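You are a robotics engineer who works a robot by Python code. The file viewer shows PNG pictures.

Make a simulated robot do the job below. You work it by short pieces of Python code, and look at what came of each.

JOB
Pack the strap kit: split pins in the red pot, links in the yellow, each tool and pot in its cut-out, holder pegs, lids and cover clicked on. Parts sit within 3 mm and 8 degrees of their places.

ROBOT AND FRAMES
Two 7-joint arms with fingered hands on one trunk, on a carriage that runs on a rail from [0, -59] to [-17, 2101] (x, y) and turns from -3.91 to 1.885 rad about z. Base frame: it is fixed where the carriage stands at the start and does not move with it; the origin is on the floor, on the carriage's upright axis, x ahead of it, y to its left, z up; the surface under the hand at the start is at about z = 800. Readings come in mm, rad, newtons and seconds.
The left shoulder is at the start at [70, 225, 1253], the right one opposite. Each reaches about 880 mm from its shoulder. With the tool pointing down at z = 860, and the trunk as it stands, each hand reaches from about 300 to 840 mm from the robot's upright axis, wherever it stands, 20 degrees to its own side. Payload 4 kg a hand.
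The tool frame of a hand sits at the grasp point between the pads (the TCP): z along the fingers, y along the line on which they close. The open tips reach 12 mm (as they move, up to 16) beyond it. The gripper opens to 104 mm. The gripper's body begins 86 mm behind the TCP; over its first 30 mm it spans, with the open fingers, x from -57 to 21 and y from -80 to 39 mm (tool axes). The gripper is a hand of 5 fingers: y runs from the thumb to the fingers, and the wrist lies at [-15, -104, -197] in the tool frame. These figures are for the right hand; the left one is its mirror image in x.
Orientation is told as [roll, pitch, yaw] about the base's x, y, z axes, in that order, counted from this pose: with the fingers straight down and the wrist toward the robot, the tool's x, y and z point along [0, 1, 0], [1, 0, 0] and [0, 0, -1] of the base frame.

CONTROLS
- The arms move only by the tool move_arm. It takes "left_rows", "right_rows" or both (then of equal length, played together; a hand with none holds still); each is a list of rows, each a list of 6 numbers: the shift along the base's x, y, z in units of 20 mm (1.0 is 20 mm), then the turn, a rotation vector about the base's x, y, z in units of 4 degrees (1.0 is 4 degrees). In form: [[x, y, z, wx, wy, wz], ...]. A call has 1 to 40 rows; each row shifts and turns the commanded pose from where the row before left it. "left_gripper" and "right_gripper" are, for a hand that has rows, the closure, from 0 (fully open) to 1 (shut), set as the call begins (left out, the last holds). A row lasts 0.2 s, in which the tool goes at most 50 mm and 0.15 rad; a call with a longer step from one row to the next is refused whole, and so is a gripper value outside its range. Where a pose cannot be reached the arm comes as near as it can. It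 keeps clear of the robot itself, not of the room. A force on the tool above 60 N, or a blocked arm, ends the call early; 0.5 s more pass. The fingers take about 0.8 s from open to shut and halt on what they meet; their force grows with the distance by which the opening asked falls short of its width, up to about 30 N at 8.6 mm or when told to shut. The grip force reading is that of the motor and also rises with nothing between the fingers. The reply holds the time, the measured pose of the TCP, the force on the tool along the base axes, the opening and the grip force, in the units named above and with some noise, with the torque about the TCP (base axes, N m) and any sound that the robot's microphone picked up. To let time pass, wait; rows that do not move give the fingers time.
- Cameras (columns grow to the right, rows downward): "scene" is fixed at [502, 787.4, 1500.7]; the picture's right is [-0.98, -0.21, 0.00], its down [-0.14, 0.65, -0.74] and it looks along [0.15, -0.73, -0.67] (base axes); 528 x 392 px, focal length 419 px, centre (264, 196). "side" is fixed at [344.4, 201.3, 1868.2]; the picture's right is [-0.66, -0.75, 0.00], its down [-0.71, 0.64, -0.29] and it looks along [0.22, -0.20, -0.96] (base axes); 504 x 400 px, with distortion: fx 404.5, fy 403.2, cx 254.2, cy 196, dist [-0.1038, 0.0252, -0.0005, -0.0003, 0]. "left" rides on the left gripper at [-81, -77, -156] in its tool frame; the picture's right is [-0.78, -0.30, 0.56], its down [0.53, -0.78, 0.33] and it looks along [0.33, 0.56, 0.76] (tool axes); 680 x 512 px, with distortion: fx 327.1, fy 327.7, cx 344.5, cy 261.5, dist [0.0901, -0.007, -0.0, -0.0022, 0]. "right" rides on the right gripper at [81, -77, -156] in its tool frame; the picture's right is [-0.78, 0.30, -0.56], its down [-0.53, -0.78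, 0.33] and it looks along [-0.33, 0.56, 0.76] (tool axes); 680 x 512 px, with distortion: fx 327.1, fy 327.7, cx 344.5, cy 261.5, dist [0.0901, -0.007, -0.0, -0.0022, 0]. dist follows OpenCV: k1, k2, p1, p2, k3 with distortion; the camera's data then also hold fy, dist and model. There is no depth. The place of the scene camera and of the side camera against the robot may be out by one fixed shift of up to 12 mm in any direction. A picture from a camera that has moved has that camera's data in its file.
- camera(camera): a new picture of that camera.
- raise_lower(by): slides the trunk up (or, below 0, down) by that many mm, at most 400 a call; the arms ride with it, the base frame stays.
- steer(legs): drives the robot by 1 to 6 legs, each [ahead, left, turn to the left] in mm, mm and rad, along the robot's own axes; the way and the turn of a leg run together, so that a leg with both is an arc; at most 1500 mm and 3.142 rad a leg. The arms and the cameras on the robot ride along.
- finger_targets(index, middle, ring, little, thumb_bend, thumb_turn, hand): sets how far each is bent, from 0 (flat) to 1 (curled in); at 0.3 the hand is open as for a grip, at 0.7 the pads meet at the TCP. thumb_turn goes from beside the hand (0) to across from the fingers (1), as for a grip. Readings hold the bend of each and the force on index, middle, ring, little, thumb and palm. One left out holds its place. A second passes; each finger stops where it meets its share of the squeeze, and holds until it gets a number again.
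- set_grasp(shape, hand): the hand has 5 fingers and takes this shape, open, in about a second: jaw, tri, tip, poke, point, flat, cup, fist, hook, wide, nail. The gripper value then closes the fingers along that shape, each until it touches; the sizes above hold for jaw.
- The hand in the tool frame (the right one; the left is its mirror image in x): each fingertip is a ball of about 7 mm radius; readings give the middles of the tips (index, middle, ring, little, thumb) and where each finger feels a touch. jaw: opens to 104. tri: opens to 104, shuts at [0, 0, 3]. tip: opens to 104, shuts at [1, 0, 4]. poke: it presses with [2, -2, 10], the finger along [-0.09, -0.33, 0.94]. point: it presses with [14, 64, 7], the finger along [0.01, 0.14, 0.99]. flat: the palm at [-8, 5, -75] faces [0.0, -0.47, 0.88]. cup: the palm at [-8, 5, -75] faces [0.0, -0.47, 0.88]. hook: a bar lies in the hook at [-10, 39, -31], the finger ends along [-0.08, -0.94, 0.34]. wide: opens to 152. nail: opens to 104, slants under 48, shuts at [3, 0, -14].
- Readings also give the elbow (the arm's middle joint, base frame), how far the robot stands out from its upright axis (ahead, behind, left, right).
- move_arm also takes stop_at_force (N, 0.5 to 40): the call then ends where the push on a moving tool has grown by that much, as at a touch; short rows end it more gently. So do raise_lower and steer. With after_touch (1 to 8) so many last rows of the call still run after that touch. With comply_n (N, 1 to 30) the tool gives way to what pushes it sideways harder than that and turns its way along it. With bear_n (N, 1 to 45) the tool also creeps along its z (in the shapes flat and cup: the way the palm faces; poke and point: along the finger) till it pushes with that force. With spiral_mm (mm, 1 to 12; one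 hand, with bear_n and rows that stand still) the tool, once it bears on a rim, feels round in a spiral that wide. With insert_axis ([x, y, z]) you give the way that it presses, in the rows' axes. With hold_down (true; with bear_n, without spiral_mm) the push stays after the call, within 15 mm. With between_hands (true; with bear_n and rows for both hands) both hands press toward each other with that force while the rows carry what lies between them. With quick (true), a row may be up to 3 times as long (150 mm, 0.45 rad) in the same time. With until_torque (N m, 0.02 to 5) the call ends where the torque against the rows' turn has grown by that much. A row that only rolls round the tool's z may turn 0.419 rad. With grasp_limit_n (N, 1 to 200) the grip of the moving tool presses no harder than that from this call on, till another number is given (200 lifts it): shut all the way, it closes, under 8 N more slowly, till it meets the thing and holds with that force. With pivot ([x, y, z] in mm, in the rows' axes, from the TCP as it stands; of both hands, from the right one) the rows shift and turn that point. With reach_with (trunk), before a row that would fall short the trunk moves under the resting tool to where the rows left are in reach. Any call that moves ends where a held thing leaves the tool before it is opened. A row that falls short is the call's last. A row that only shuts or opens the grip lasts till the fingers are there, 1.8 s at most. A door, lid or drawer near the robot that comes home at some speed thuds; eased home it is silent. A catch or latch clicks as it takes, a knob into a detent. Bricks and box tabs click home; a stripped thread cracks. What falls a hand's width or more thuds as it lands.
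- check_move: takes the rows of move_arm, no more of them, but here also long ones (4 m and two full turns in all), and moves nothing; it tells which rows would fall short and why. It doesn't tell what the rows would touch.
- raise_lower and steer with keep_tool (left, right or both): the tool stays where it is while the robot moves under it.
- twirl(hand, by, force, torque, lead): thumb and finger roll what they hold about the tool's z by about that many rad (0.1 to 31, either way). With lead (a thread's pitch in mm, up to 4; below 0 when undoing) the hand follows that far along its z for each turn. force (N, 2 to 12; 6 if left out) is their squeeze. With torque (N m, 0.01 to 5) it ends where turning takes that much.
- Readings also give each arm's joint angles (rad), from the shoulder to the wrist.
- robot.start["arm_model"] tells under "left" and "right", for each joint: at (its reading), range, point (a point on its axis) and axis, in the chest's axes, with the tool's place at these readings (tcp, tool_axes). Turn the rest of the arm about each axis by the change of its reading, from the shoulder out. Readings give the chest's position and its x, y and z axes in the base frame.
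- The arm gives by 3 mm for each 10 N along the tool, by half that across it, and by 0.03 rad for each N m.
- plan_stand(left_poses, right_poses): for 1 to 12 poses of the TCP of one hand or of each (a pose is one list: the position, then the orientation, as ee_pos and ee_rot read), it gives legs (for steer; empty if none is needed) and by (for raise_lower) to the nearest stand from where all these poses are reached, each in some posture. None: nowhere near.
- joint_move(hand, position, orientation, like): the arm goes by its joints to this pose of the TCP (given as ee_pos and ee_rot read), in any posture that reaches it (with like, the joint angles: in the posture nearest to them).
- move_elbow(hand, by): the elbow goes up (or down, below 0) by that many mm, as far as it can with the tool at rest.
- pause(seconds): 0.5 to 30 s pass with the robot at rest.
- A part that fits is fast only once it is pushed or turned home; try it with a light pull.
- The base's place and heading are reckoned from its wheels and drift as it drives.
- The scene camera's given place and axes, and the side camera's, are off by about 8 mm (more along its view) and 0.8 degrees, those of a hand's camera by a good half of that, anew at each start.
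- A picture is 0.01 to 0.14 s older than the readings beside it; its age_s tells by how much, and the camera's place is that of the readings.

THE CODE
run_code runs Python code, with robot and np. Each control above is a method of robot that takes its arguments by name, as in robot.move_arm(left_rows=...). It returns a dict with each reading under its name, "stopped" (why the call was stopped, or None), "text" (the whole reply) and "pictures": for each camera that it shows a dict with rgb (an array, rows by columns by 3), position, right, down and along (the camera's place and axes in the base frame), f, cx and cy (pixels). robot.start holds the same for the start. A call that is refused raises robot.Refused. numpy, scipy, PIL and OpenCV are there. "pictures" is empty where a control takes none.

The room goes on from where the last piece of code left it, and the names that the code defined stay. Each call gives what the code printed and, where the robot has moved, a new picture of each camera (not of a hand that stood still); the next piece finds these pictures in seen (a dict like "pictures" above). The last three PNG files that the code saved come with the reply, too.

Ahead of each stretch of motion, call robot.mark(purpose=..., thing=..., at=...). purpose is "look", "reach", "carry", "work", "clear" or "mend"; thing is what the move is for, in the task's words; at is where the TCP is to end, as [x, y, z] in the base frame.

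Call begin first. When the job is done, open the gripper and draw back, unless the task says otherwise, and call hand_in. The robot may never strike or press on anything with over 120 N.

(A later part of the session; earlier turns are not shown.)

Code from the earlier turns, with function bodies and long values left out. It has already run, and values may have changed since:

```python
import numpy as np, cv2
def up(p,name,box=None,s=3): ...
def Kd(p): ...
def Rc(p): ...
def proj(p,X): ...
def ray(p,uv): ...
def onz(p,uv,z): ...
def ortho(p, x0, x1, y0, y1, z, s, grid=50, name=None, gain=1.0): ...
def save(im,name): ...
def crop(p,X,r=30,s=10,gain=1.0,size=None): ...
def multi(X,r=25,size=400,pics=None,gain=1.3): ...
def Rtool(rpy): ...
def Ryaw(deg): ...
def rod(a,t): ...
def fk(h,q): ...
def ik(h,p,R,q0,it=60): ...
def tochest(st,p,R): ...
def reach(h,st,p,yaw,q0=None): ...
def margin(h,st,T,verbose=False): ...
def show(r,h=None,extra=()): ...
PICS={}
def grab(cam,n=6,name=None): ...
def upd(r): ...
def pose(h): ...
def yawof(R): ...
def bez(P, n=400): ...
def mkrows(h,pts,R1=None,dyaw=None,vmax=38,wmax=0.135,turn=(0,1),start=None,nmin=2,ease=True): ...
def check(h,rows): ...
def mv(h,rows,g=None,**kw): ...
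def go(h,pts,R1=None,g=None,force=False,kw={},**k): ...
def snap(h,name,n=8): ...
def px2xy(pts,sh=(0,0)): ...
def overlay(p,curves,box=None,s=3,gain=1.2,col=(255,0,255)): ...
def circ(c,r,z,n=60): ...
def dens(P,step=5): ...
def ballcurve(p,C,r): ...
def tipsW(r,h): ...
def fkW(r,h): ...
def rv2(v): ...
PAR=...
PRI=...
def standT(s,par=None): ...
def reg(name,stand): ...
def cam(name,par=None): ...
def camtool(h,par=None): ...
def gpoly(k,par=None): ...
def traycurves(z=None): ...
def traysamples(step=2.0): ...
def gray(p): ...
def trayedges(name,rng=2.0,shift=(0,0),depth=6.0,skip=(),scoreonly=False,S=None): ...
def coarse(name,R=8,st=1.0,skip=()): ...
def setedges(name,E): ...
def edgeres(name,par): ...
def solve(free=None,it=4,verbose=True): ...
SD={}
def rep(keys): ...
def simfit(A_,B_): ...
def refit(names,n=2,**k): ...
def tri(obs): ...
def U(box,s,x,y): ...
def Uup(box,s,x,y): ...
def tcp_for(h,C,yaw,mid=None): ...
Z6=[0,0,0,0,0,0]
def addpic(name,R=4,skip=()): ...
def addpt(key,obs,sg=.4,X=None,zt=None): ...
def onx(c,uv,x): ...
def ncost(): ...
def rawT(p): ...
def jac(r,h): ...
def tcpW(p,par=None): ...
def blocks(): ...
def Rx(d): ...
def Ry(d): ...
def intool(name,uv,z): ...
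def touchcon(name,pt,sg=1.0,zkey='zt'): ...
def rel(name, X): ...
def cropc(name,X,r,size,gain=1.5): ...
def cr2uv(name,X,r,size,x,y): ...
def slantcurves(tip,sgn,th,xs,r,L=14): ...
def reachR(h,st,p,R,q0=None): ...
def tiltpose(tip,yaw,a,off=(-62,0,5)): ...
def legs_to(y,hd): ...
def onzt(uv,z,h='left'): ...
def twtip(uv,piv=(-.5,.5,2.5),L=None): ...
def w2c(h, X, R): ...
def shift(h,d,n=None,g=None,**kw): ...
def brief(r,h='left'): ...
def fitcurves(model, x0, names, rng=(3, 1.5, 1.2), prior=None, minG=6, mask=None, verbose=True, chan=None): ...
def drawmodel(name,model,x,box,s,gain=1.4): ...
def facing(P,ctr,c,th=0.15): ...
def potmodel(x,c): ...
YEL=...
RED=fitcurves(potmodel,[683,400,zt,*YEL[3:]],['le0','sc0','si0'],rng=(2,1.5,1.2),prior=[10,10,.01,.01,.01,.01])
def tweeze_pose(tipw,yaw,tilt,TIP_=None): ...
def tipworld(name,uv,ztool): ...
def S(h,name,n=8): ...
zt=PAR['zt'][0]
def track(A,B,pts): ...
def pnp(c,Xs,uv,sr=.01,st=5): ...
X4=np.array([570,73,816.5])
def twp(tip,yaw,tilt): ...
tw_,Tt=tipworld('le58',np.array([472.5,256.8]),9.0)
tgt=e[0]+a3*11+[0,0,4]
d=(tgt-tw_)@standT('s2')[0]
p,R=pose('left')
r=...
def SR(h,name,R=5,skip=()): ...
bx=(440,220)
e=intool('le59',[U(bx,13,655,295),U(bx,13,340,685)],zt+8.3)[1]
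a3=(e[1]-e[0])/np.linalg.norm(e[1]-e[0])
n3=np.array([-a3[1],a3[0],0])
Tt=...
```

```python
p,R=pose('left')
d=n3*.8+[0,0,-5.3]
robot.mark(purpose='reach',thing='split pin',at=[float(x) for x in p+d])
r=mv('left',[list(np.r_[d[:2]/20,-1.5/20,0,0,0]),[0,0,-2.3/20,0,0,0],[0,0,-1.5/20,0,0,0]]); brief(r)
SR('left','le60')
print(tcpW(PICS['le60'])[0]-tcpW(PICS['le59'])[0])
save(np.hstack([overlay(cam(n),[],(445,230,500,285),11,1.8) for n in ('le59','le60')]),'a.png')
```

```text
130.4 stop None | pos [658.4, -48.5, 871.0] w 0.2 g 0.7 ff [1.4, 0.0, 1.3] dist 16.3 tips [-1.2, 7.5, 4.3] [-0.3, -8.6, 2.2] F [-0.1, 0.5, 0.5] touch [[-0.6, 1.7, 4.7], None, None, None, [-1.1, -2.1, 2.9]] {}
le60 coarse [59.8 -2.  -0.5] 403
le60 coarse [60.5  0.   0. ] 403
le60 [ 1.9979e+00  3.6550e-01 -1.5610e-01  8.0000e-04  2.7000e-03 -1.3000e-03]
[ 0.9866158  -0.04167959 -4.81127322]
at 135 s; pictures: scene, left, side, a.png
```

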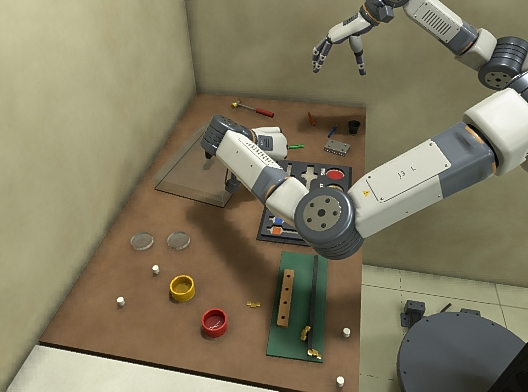

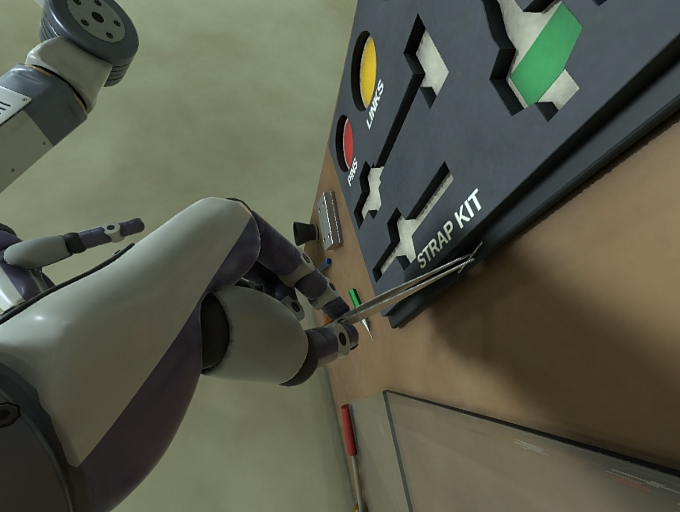

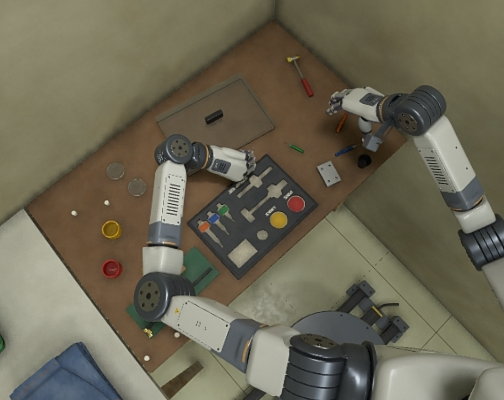

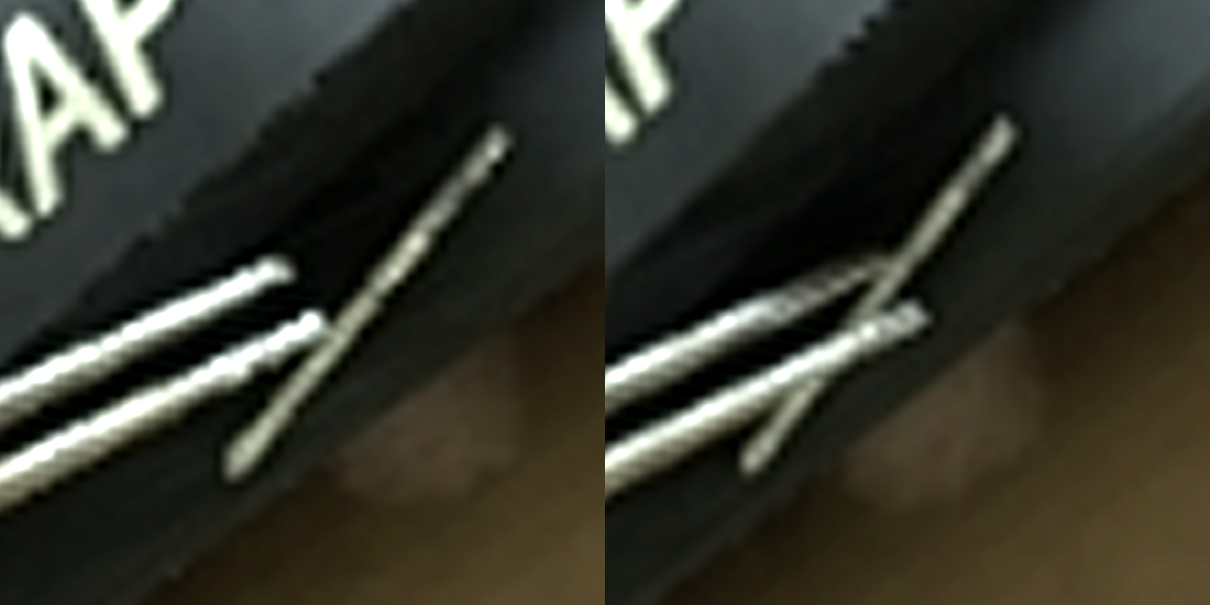

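```python
p,R=pose('left')
d=-n3*.7+[0,0,-2.]
robot.mark(purpose='reach',thing='split pin',at=[float(x) for x in p+d])
r=mv('left',[list(np.r_[d[:2]/20,-.5/20,0,0,0]),[0,0,-1.5/20,0,0,0]]); brief(r)
SR('left','le61')
print(tcpW(PICS['le61'])[0]-tcpW(PICS['le60'])[0])
save(np.hstack([overlay(cam(n),[],(445,230,500,285),11,2.2) for n in ('le60','le61')]),'a.png')
save(np.hstack([ortho(cam(n),648,664,-14,18,zt+8.3,12,5,gain=2.2) for n in ('le59','le60','le61')]),'b.png')
```

```text
137.0 stop None | pos [658.0, -48.6, 868.4] w 0.2 g 0.8 ff [1.3, 0.1, 1.2] dist 16.3 tips [-1.2, 7.5, 4.3] [-0.3, -8.6, 2.2] F [-0.3, -0.1, 0.0] touch [[-1.5, 1.9, 4.8], None, None, None, [-0.7, -2.6, 3.2]] {}
le61 coarse [60.3 -1.5 -1. ] 405
le61 coarse [59.9  0.5  0. ] 405
le61 [ 1.4327e+00  5.4810e-01 -4.1320e-01  1.3000e-03  1.3000e-03 -7.0000e-04]
[-0.93960866  0.08007416 -2.5474443 ]
at 142 s; pictures: scene, side, a.png, b.png
```

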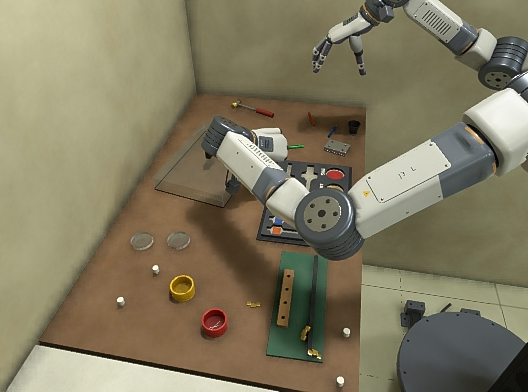

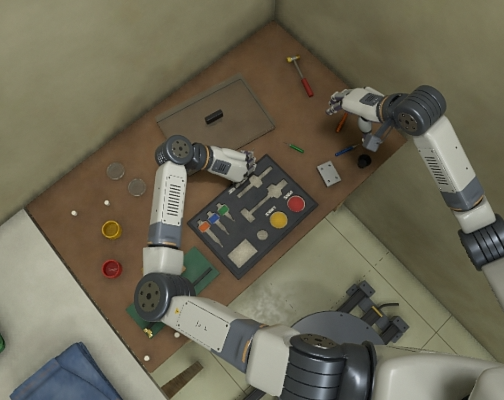

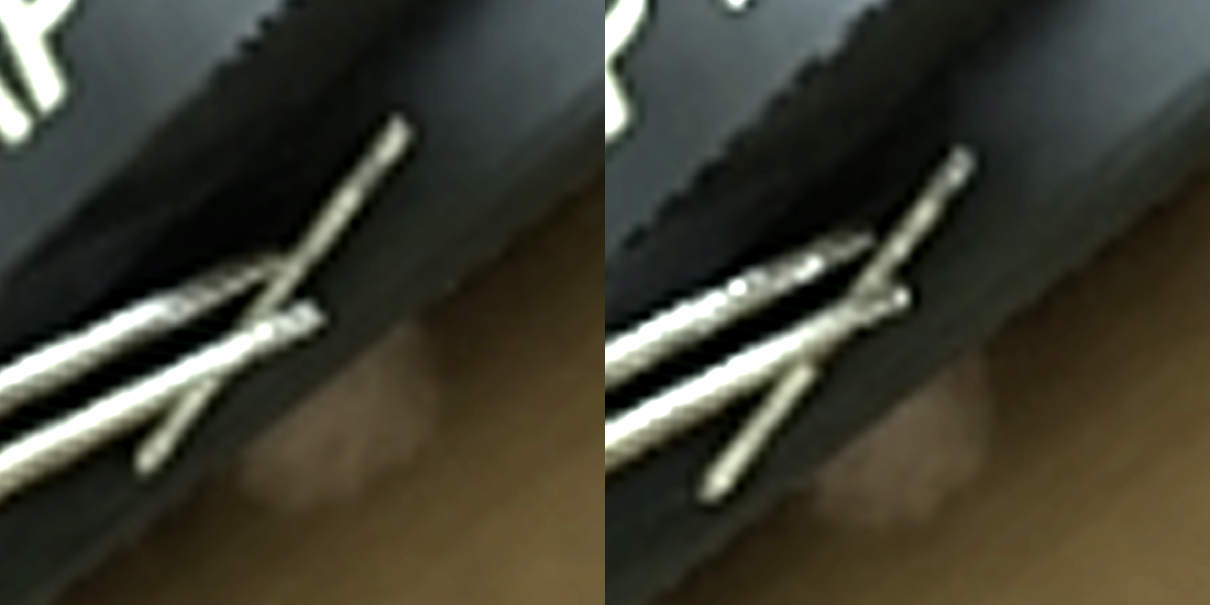

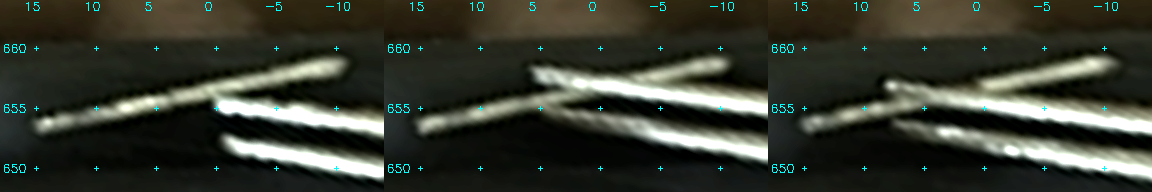

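```python
r=mv('left',[Z6]*4,1.0,grasp_limit_n=3.2); brief(r)
S('left','le62')
p,R=pose('left')
robot.mark(purpose='carry',thing='split pin',at=[float(p[0]+3),float(p[1]),float(p[2]+30)])
r=mv('left',[[0,0,.2,0,0,0],[0.05,0,.4,0,0,0],[0.1,0,.6,0,0,0],[0,0,.3,0,0,0]]); brief(r)
S('left','le63')
save(np.hstack([overlay(cam(n),[],(445,230,500,285),11,2.) for n in ('le62','le63')]),'a.png')
```

```text
146.7 stop None | pos [657.9, -48.5, 868.5] w 0.1 g 3.6 ff [2.8, 0.0, 2.7] dist 15.6 tips [-1.5, 7.8, 5.2] [-0.8, -7.7, 3.7] F [-0.04, -0.02, -0.04] touch [[-0.5, 2.3, 4.4], None, None, None, [-1.7, -2.3, 3.1]] {}
152.7 stop None | pos [659.7, -48.5, 899.1] w 0.0 g 3.3 ff [2.7, 0.1, 2.6] dist 15.6 tips [-1.5, 7.8, 5.2] [-0.8, -7.7, 3.7] F [0.7, 0.3, -0.2] touch [[-0.9, 2.1, 3.7], None, None, None, [-1.2, -2.5, 4.3]] {}
at 157 s; pictures: scene, left, side, a.png
```

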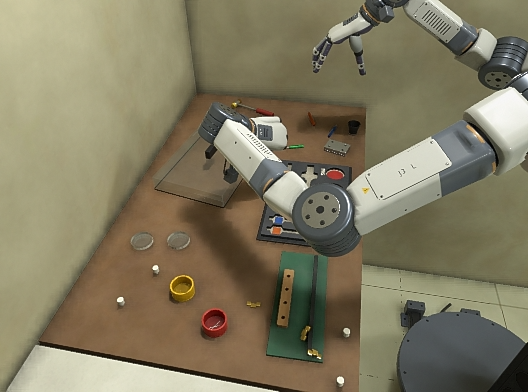

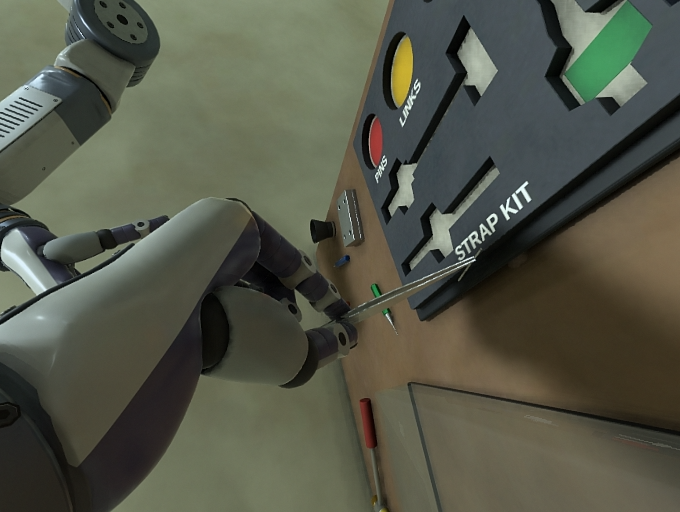

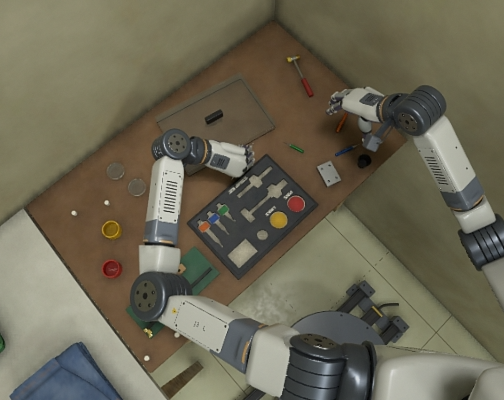

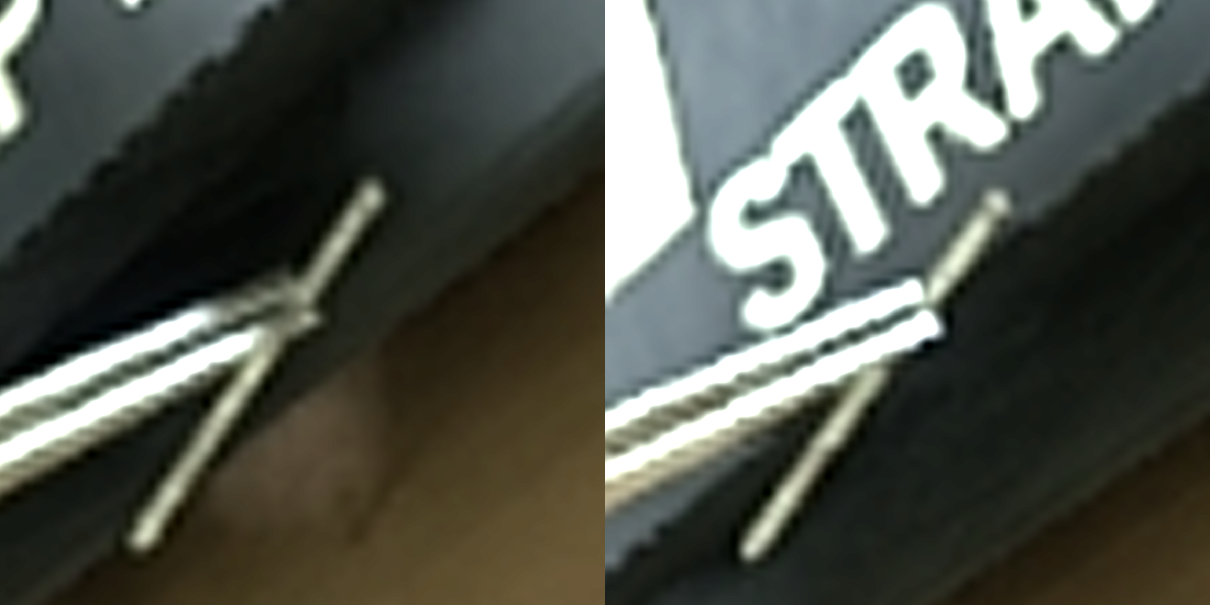

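```python
TIP=np.array([-81.7,-5,8.])
yw=-88
u=np.array([-np.sin(np.radians(yw)),np.cos(np.radians(yw))])
X,Rr=tweeze_pose([RED[0]-4*u[0],RED[1]-4*u[1],836],yw,45)
p,R=pose('left')
robot.mark(purpose='carry',thing='split pin',at=[float(x) for x in X])
r=go('left',[p+[5,30,25],(p+X)/2+[0,0,35],X+[0,-40,22],X],Rr,vmax=32,wmax=.11,turn=(0,.9)); brief(r)
S('left','le64',4)
t,R=tcpW(PICS['le64']); print(t+R@TIP)
save(drawmodel('le64',potmodel,RED,(380,130,620,350),4,1.5),'a.png')
```

```text
160.2 stop None | pos [727.7, 394.8, 898.0] w 0.0 g 2.5 ff [2.6, 0.0, 2.6] dist 15.6 tips [-1.5, 7.8, 5.2] [-0.8, -7.7, 3.7] F [0.1, 0.4, -0.1] touch [[-1.0, 1.9, 4.0], None, None, None, [-0.6, -1.5, 3.6]] {}
[677.33563573 399.11601821 836.31095588]
at 160 s; pictures: scene, left, side, a.png
```

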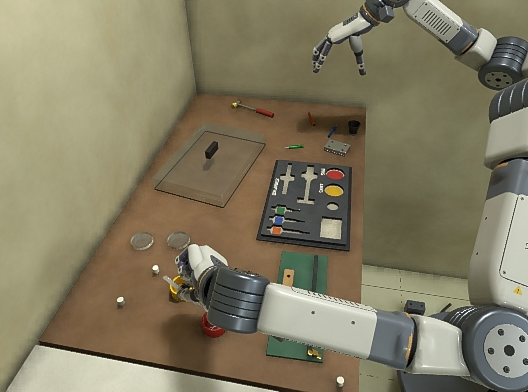

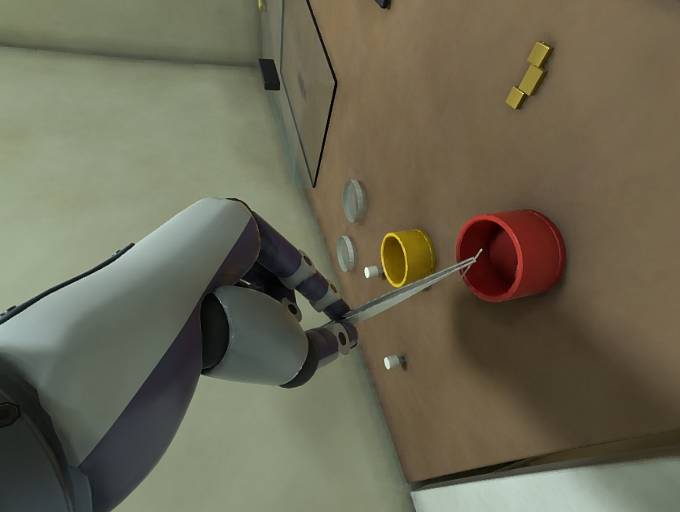

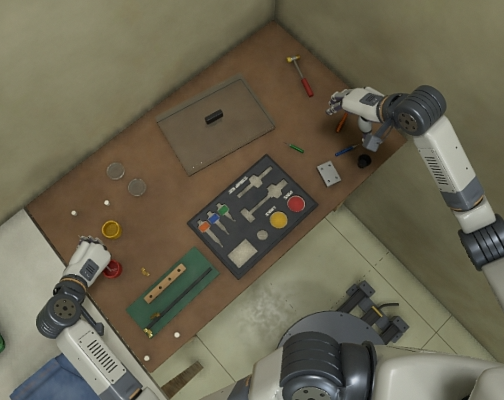

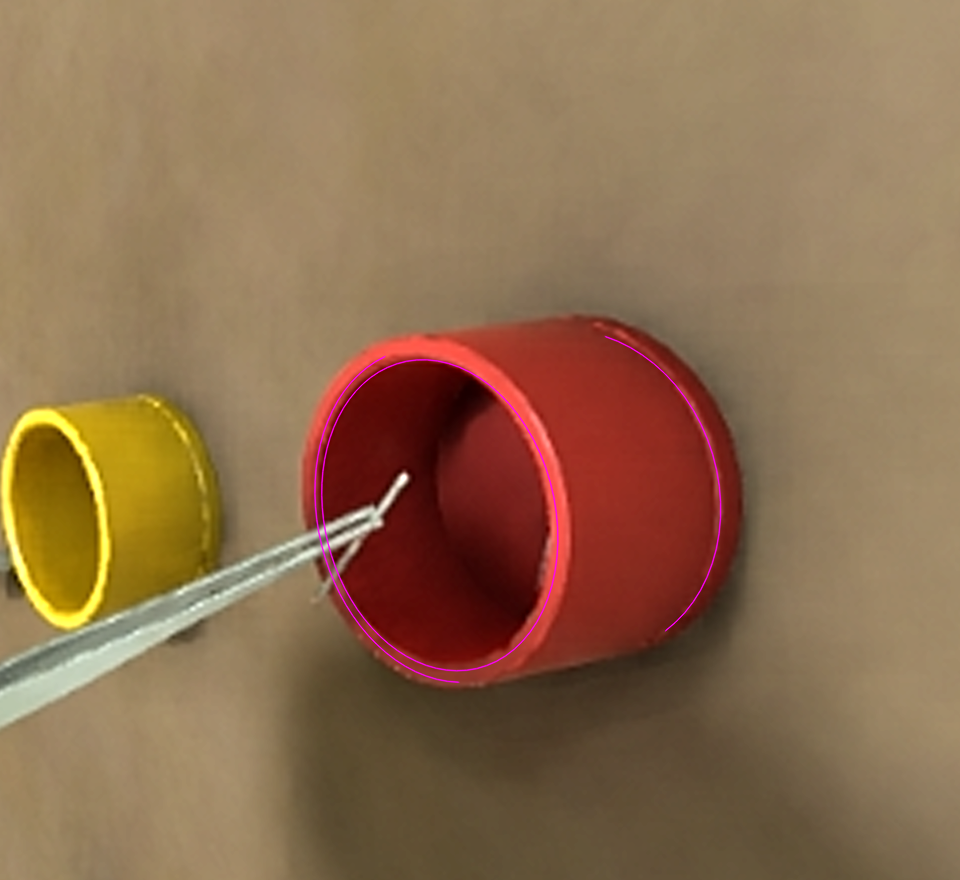

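```python
p,R=pose('left')
d=np.array([-1,0,-22.])
robot.mark(purpose='carry',thing='split pin',at=[float(x) for x in p+d])
r=shift('left',d,n=4); brief(r)
r=mv('left',[Z6]*4,1.0,grasp_limit_n=1.0); brief(r)
S('left','le65',4)
save(overlay(cam('le65'),[],(380,150,580,340),5,1.6),'a.png')
```

```text
161.4 stop None | pos [727.2, 394.2, 876.9] w 0.0 g 3.4 ff [2.5, 0.0, 2.5] dist 15.6 tips [-1.5, 7.8, 5.2] [-0.8, -7.7, 3.7] F [0.0, 0.1, 0.0] touch [[-1.4, 3.2, 3.7], None, None, None, [-1.7, -2.0, 3.6]] {}
162.6 stop None | pos [727.2, 394.1, 877.3] w 0.0 g 1.2 ff [1.3, 0.0, 1.3] dist 15.6 tips [-1.0, 7.9, 3.9] [-0.8, -7.7, 3.7] F [-0.19, 0.18, -0.31] touch [[-1.3, 1.8, 4.2], None, None, None, [-0.8, -1.3, 2.4]] {}
at 163 s; pictures: scene, left, side, a.png
```

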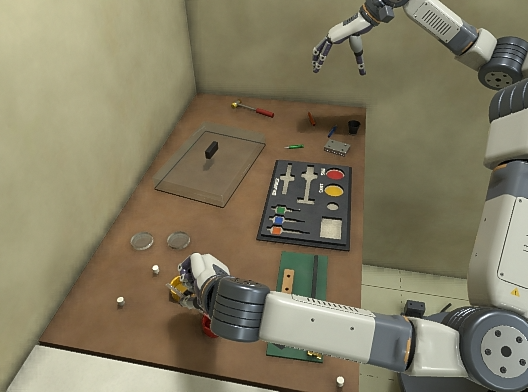

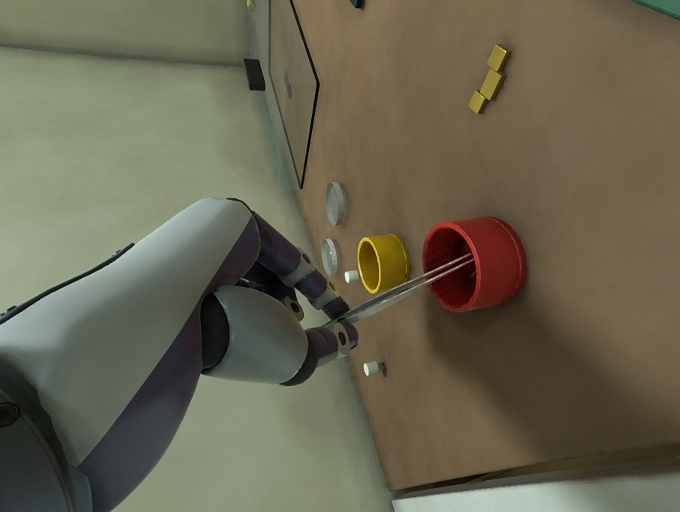

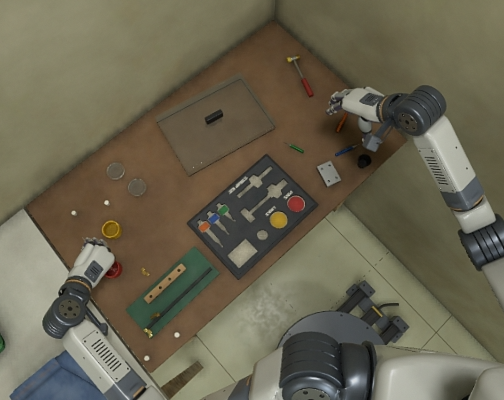

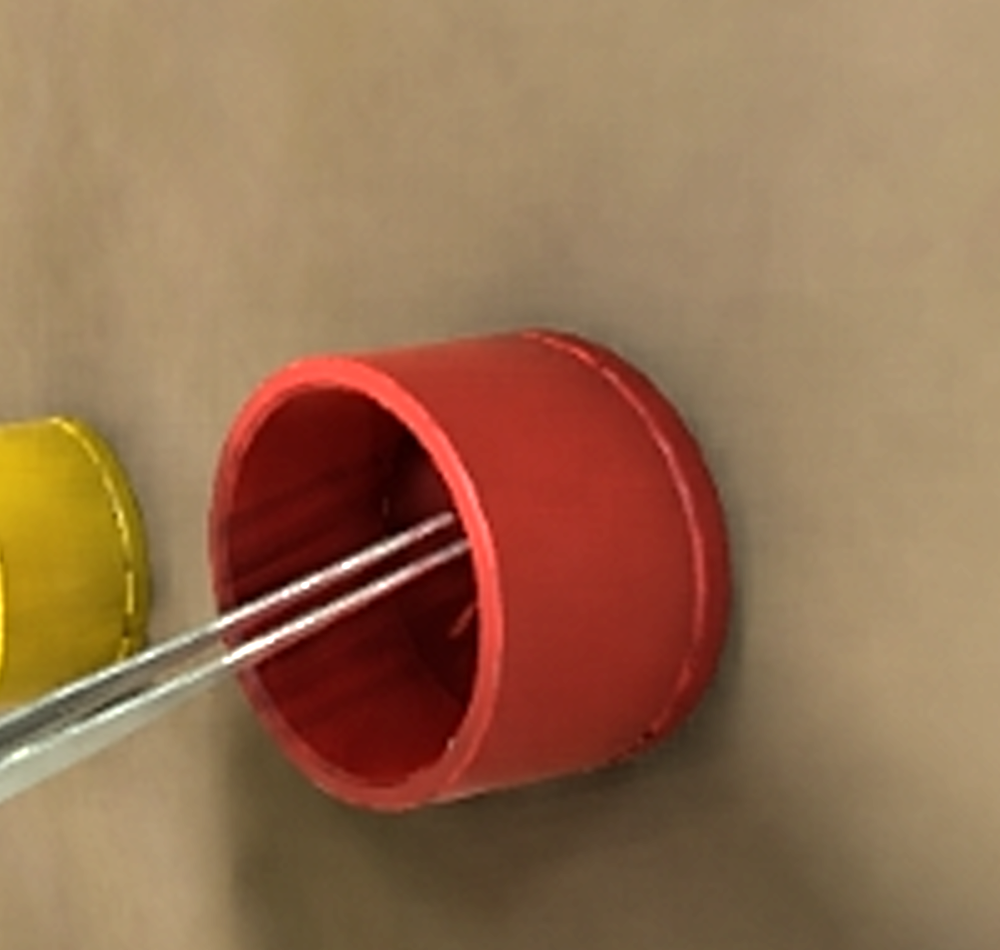

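```python
TIP=np.array([-81.8,-4,8.7])
X,Rr=tweeze_pose([576,76,835],-88,45)
p,R=pose('left')
robot.mark(purpose='reach',thing='split pin',at=[float(x) for x in X])
r=go('left',[p+[5,0,22],p+[0,-10,50],(p+X)/2+[0,0,45],X+[0,20,22],X],Rr,vmax=32,wmax=.1); brief(r)
SR('left','le66')
save(overlay(cam('le66'),[],(300,0,680,512),2.2,1.5),'a.png')
save(cropc('le66',X4,25,900,2.0),'b.png')
```

```text
165.7 stop None | pos [624.4, 74.0, 893.8] w 0.0 g 0.8 ff [1.2, 0.1, 1.1] dist 15.4 tips [-0.9, 6.3, 4.5] [0.1, -8.9, 2.4] F [0.4, 0.2, -0.5] touch [[-0.7, 1.9, 4.4], None, None, None, [-0.9, -2.1, 3.9]] {}
le66 coarse [59.4 -2.   1. ] 458
le66 coarse [65.2  0.   0. ] 458
le66 [1.0105e+00 4.6430e-01 1.4807e+00 3.5000e-03 0.0000e+00 5.0000e-04]
at 166 s; pictures: scene, left, side, a.png, b.png
```

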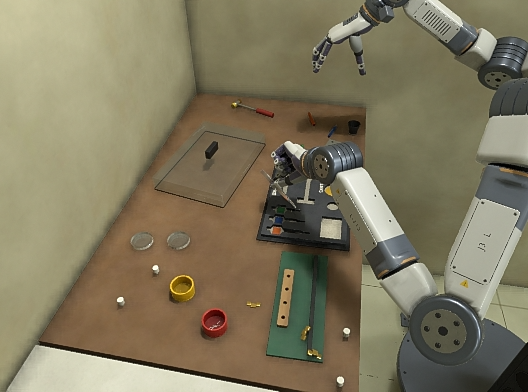

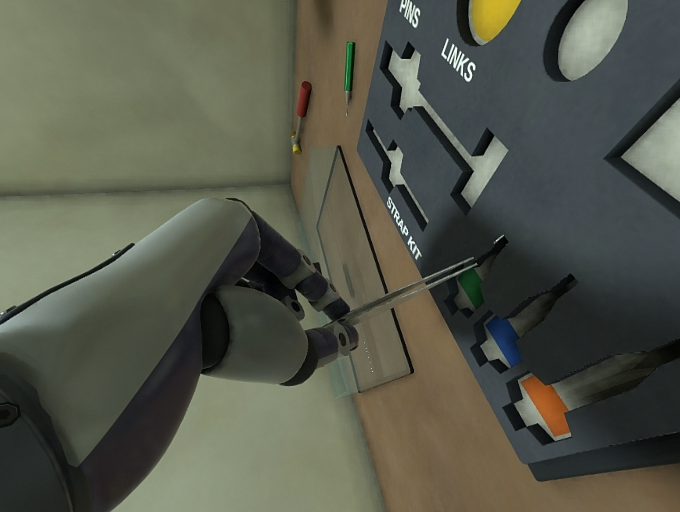

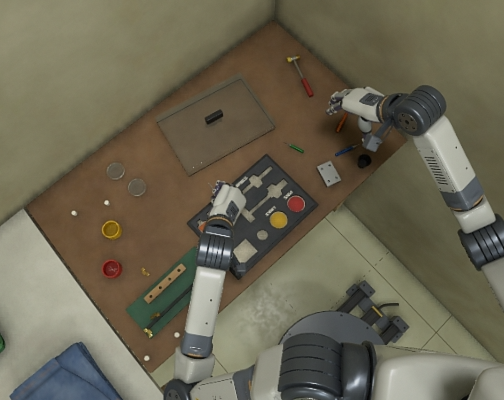

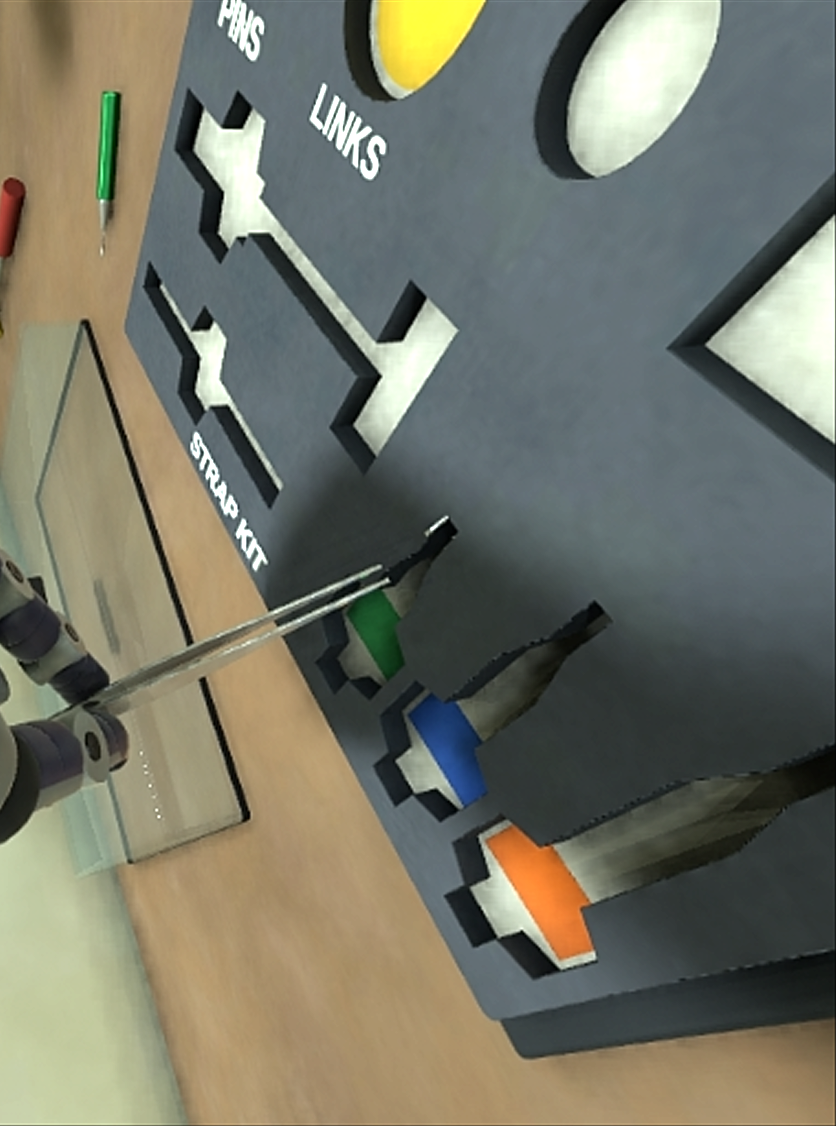

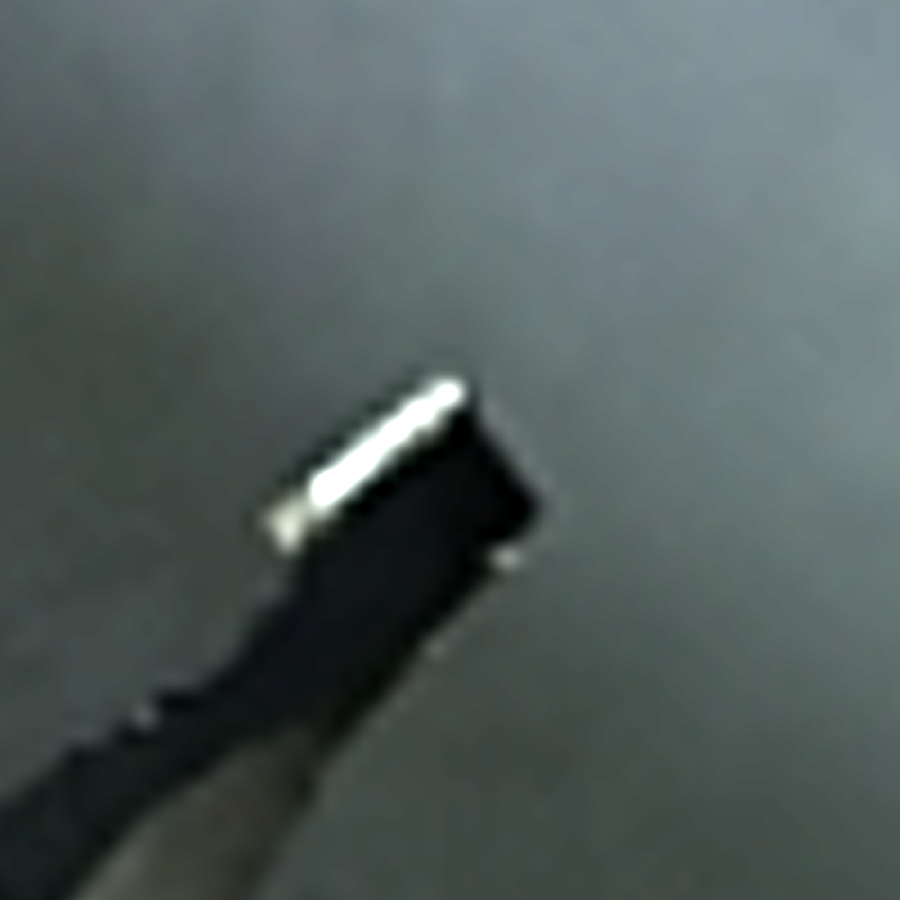

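```python
BX={}
ims=[]
for n in ('le66','le15','le7','le14','le6','le13'):
    uv=proj(cam(n),X4).ravel(); b=(int(uv[0])-13,int(uv[1])-13,int(uv[0])+13,int(uv[1])+13); BX[n]=b
    im=overlay(cam(n),[],b,16,1.1); 
    for k in range(0,26,5):
        cv2.line(im,(k*16,0),(k*16,6),(0,255,255),1); cv2.line(im,(0,k*16),(6,k*16),(0,255,255),1)
    ims.append(im)
save(np.vstack([np.hstack(ims[:3]),np.hstack(ims[3:])]),'a.png'); print(BX)
```

```text
{'le66': (489, 225, 515, 251), 'le15': (618, 369, 644, 395), 'le7': (308, 73, 334, 99), 'le14': (404, -2, 430, 24), 'le6': (308, 69, 334, 95), 'le13': (407, -3, 433, 23)}
at 166 s; pictures: a.png
```

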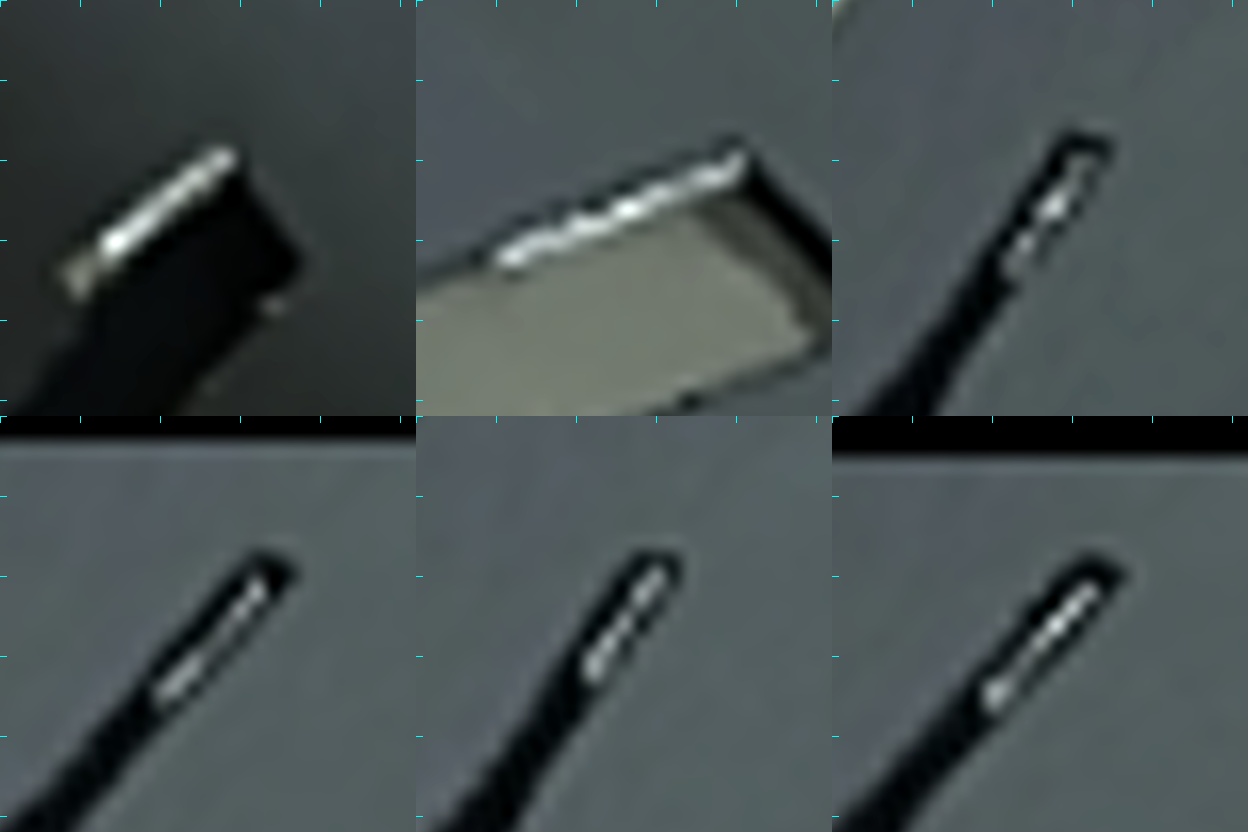

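```python
b=BX['le66']; c=cam('le66')
uA=U(b,16,75,278); uB=U(b,16,228,156); uC=U(b,16,238,160); uD=U(b,16,300,262)
for z in (816,817,818,819,820,821): print(z,onz(c,uA,z).round(1),onz(c,uB,z).round(1))
print('slot corners',onz(c,uC,818).round(1),onz(c,uD,818).round(1))
b5=BX['le15']; print('le15',[onz(cam('le15'),U(b5,16,*q),817).round(1) for q in ((85,260),(325,162))])
S('left','le67',12)
PAR['n_le67']=PAR['n_le66'].copy()
bb=(480,220,520,260)
save(np.hstack([overlay(cam(n),[],bb,15,2.) for n in ('le66','le67')]),'a.png')
save(ortho(cam('le66'),540,600,55,90,818,14,5,gain=2.2),'b.png')
```

```text
816 [576.8  70.3 816. ] [569.1  71.6 816. ]
817 [575.8  70.9 817. ] [568.2  72.2 817. ]
818 [574.9  71.5 818. ] [567.4  72.8 818. ]
819 [574.   72.1 819. ] [566.5  73.4 819. ]
820 [573.   72.8 820. ] [565.6  74.  820. ]
821 [572.1  73.4 821. ] [564.7  74.6 821. ]
slot corners [567.1  73.1 818. ] [567.5  77.  818. ]
le15 [array([573.3,  73.1, 817. ]), array([567.2,  72.9, 817. ])]
at 166 s; pictures: a.png, b.png
```

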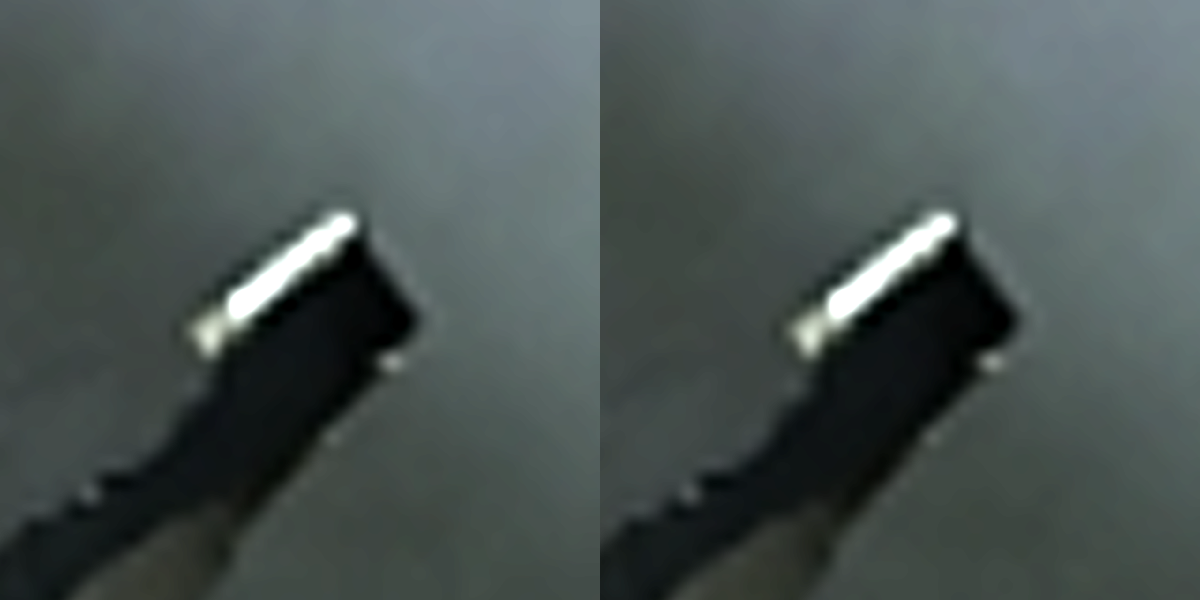

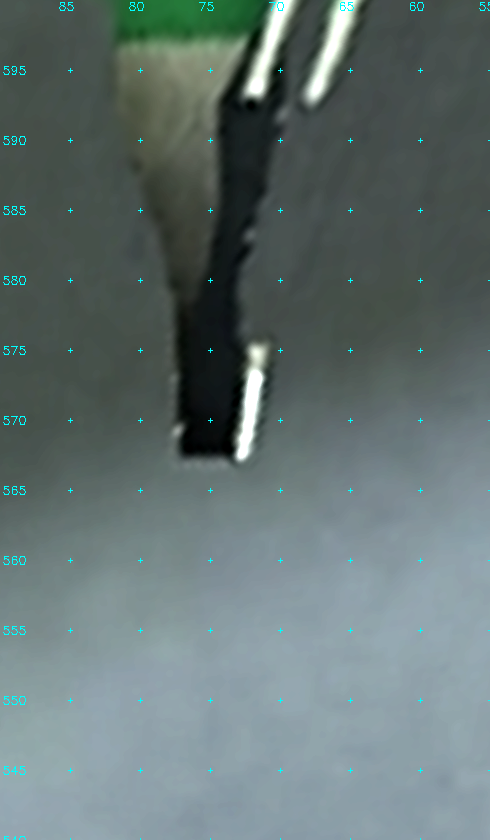

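```python
save(np.hstack([overlay(cam(n),[],(455,240,485,270),14,1.5) for n in ('le59','le66','le53')]),'a.png')
print(intool('le61',[[445+262/11,230+242/11],[445+297/11,230+297/11]],zt+8.3))
```

```text
(array([[-81.8,  -3. ,   4.1],
       [-81.7,  -6.2,   4.1]]), array([[653.8,   7.1, 810.8],
       [656.9,   7.8, 810.8]]))
at 166 s; pictures: a.png
```

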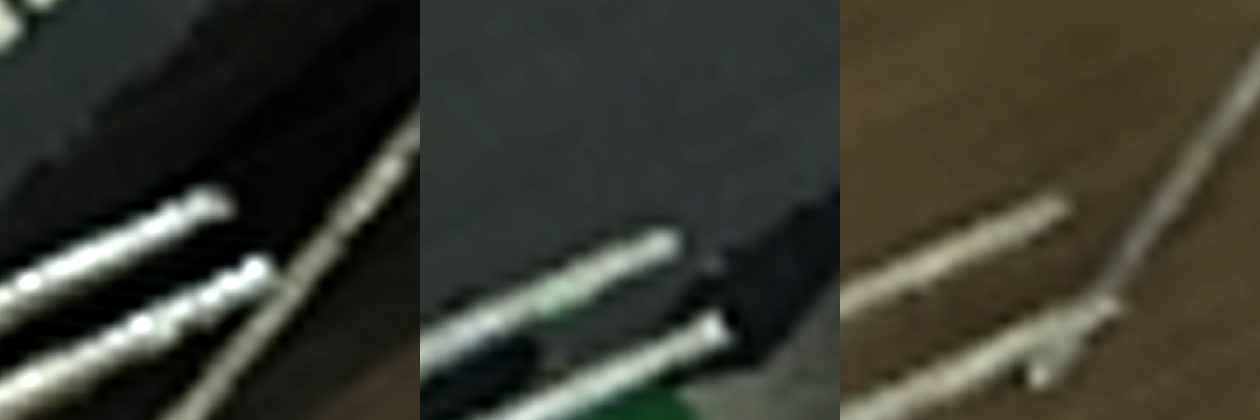

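```python
w,Tt=tipworld('le66',np.array([474.3,260.3]),11.); print(w,Tt)
d=(np.array([579.5,72.6,818.6-1.5])-w)@standT('s2')[0]; print(d)
p,R=pose('left')
robot.mark(purpose='reach',thing='split pin',at=[float(x) for x in p+d])
r=mv('left',[list(np.r_[d[:2]*.6/20,d[2]*.35/20,0,0,0]),list(np.r_[d[:2]*.4/20,d[2]*.35/20,0,0,0]),[0,0,d[2]*.2/20,0,0,0],[0,0,d[2]*.1/20,0,0,0]]); brief(r)
SR('left','le68')
print(tcpW(PICS['le68'])[0]-tcpW(PICS['le66'])[0])
save(np.hstack([overlay(cam(n),[],(455,230,505,275),12,2.) for n in ('le66','le68')]),'a.png')
save(ortho(cam('le68'),555,595,60,86,818.6,20,2.5*2,gain=2.2),'b.png')
```

```text
[578.46250946  78.29104643 831.91205159] [-81.5555315   -5.21678057  11.        ]
[  1.03107577  -5.69221212 -14.81205159]
166.7 stop None | pos [626.6, 69.5, 880.6] w 0.0 g 1.4 ff [1.1, 0.0, 1.1] dist 15.4 tips [-0.9, 6.3, 4.5] [0.1, -8.9, 2.4] F [0.1, -0.5, -0.4] touch [[-0.8, 2.0, 3.7], None, None, None, [-1.3, -1.1, 4.0]] {}
le68 coarse [54.8 -2.   0.5] 430
le68 coarse [63.9  0.   0. ] 434
le68 [ 7.5000e-01 -2.0000e-02  1.2398e+00  2.1000e-03 -8.0000e-04  3.0000e-04]
[  1.25713703  -5.18187429 -13.38615865]
at 167 s; pictures: scene, left, side, a.png, b.png
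```

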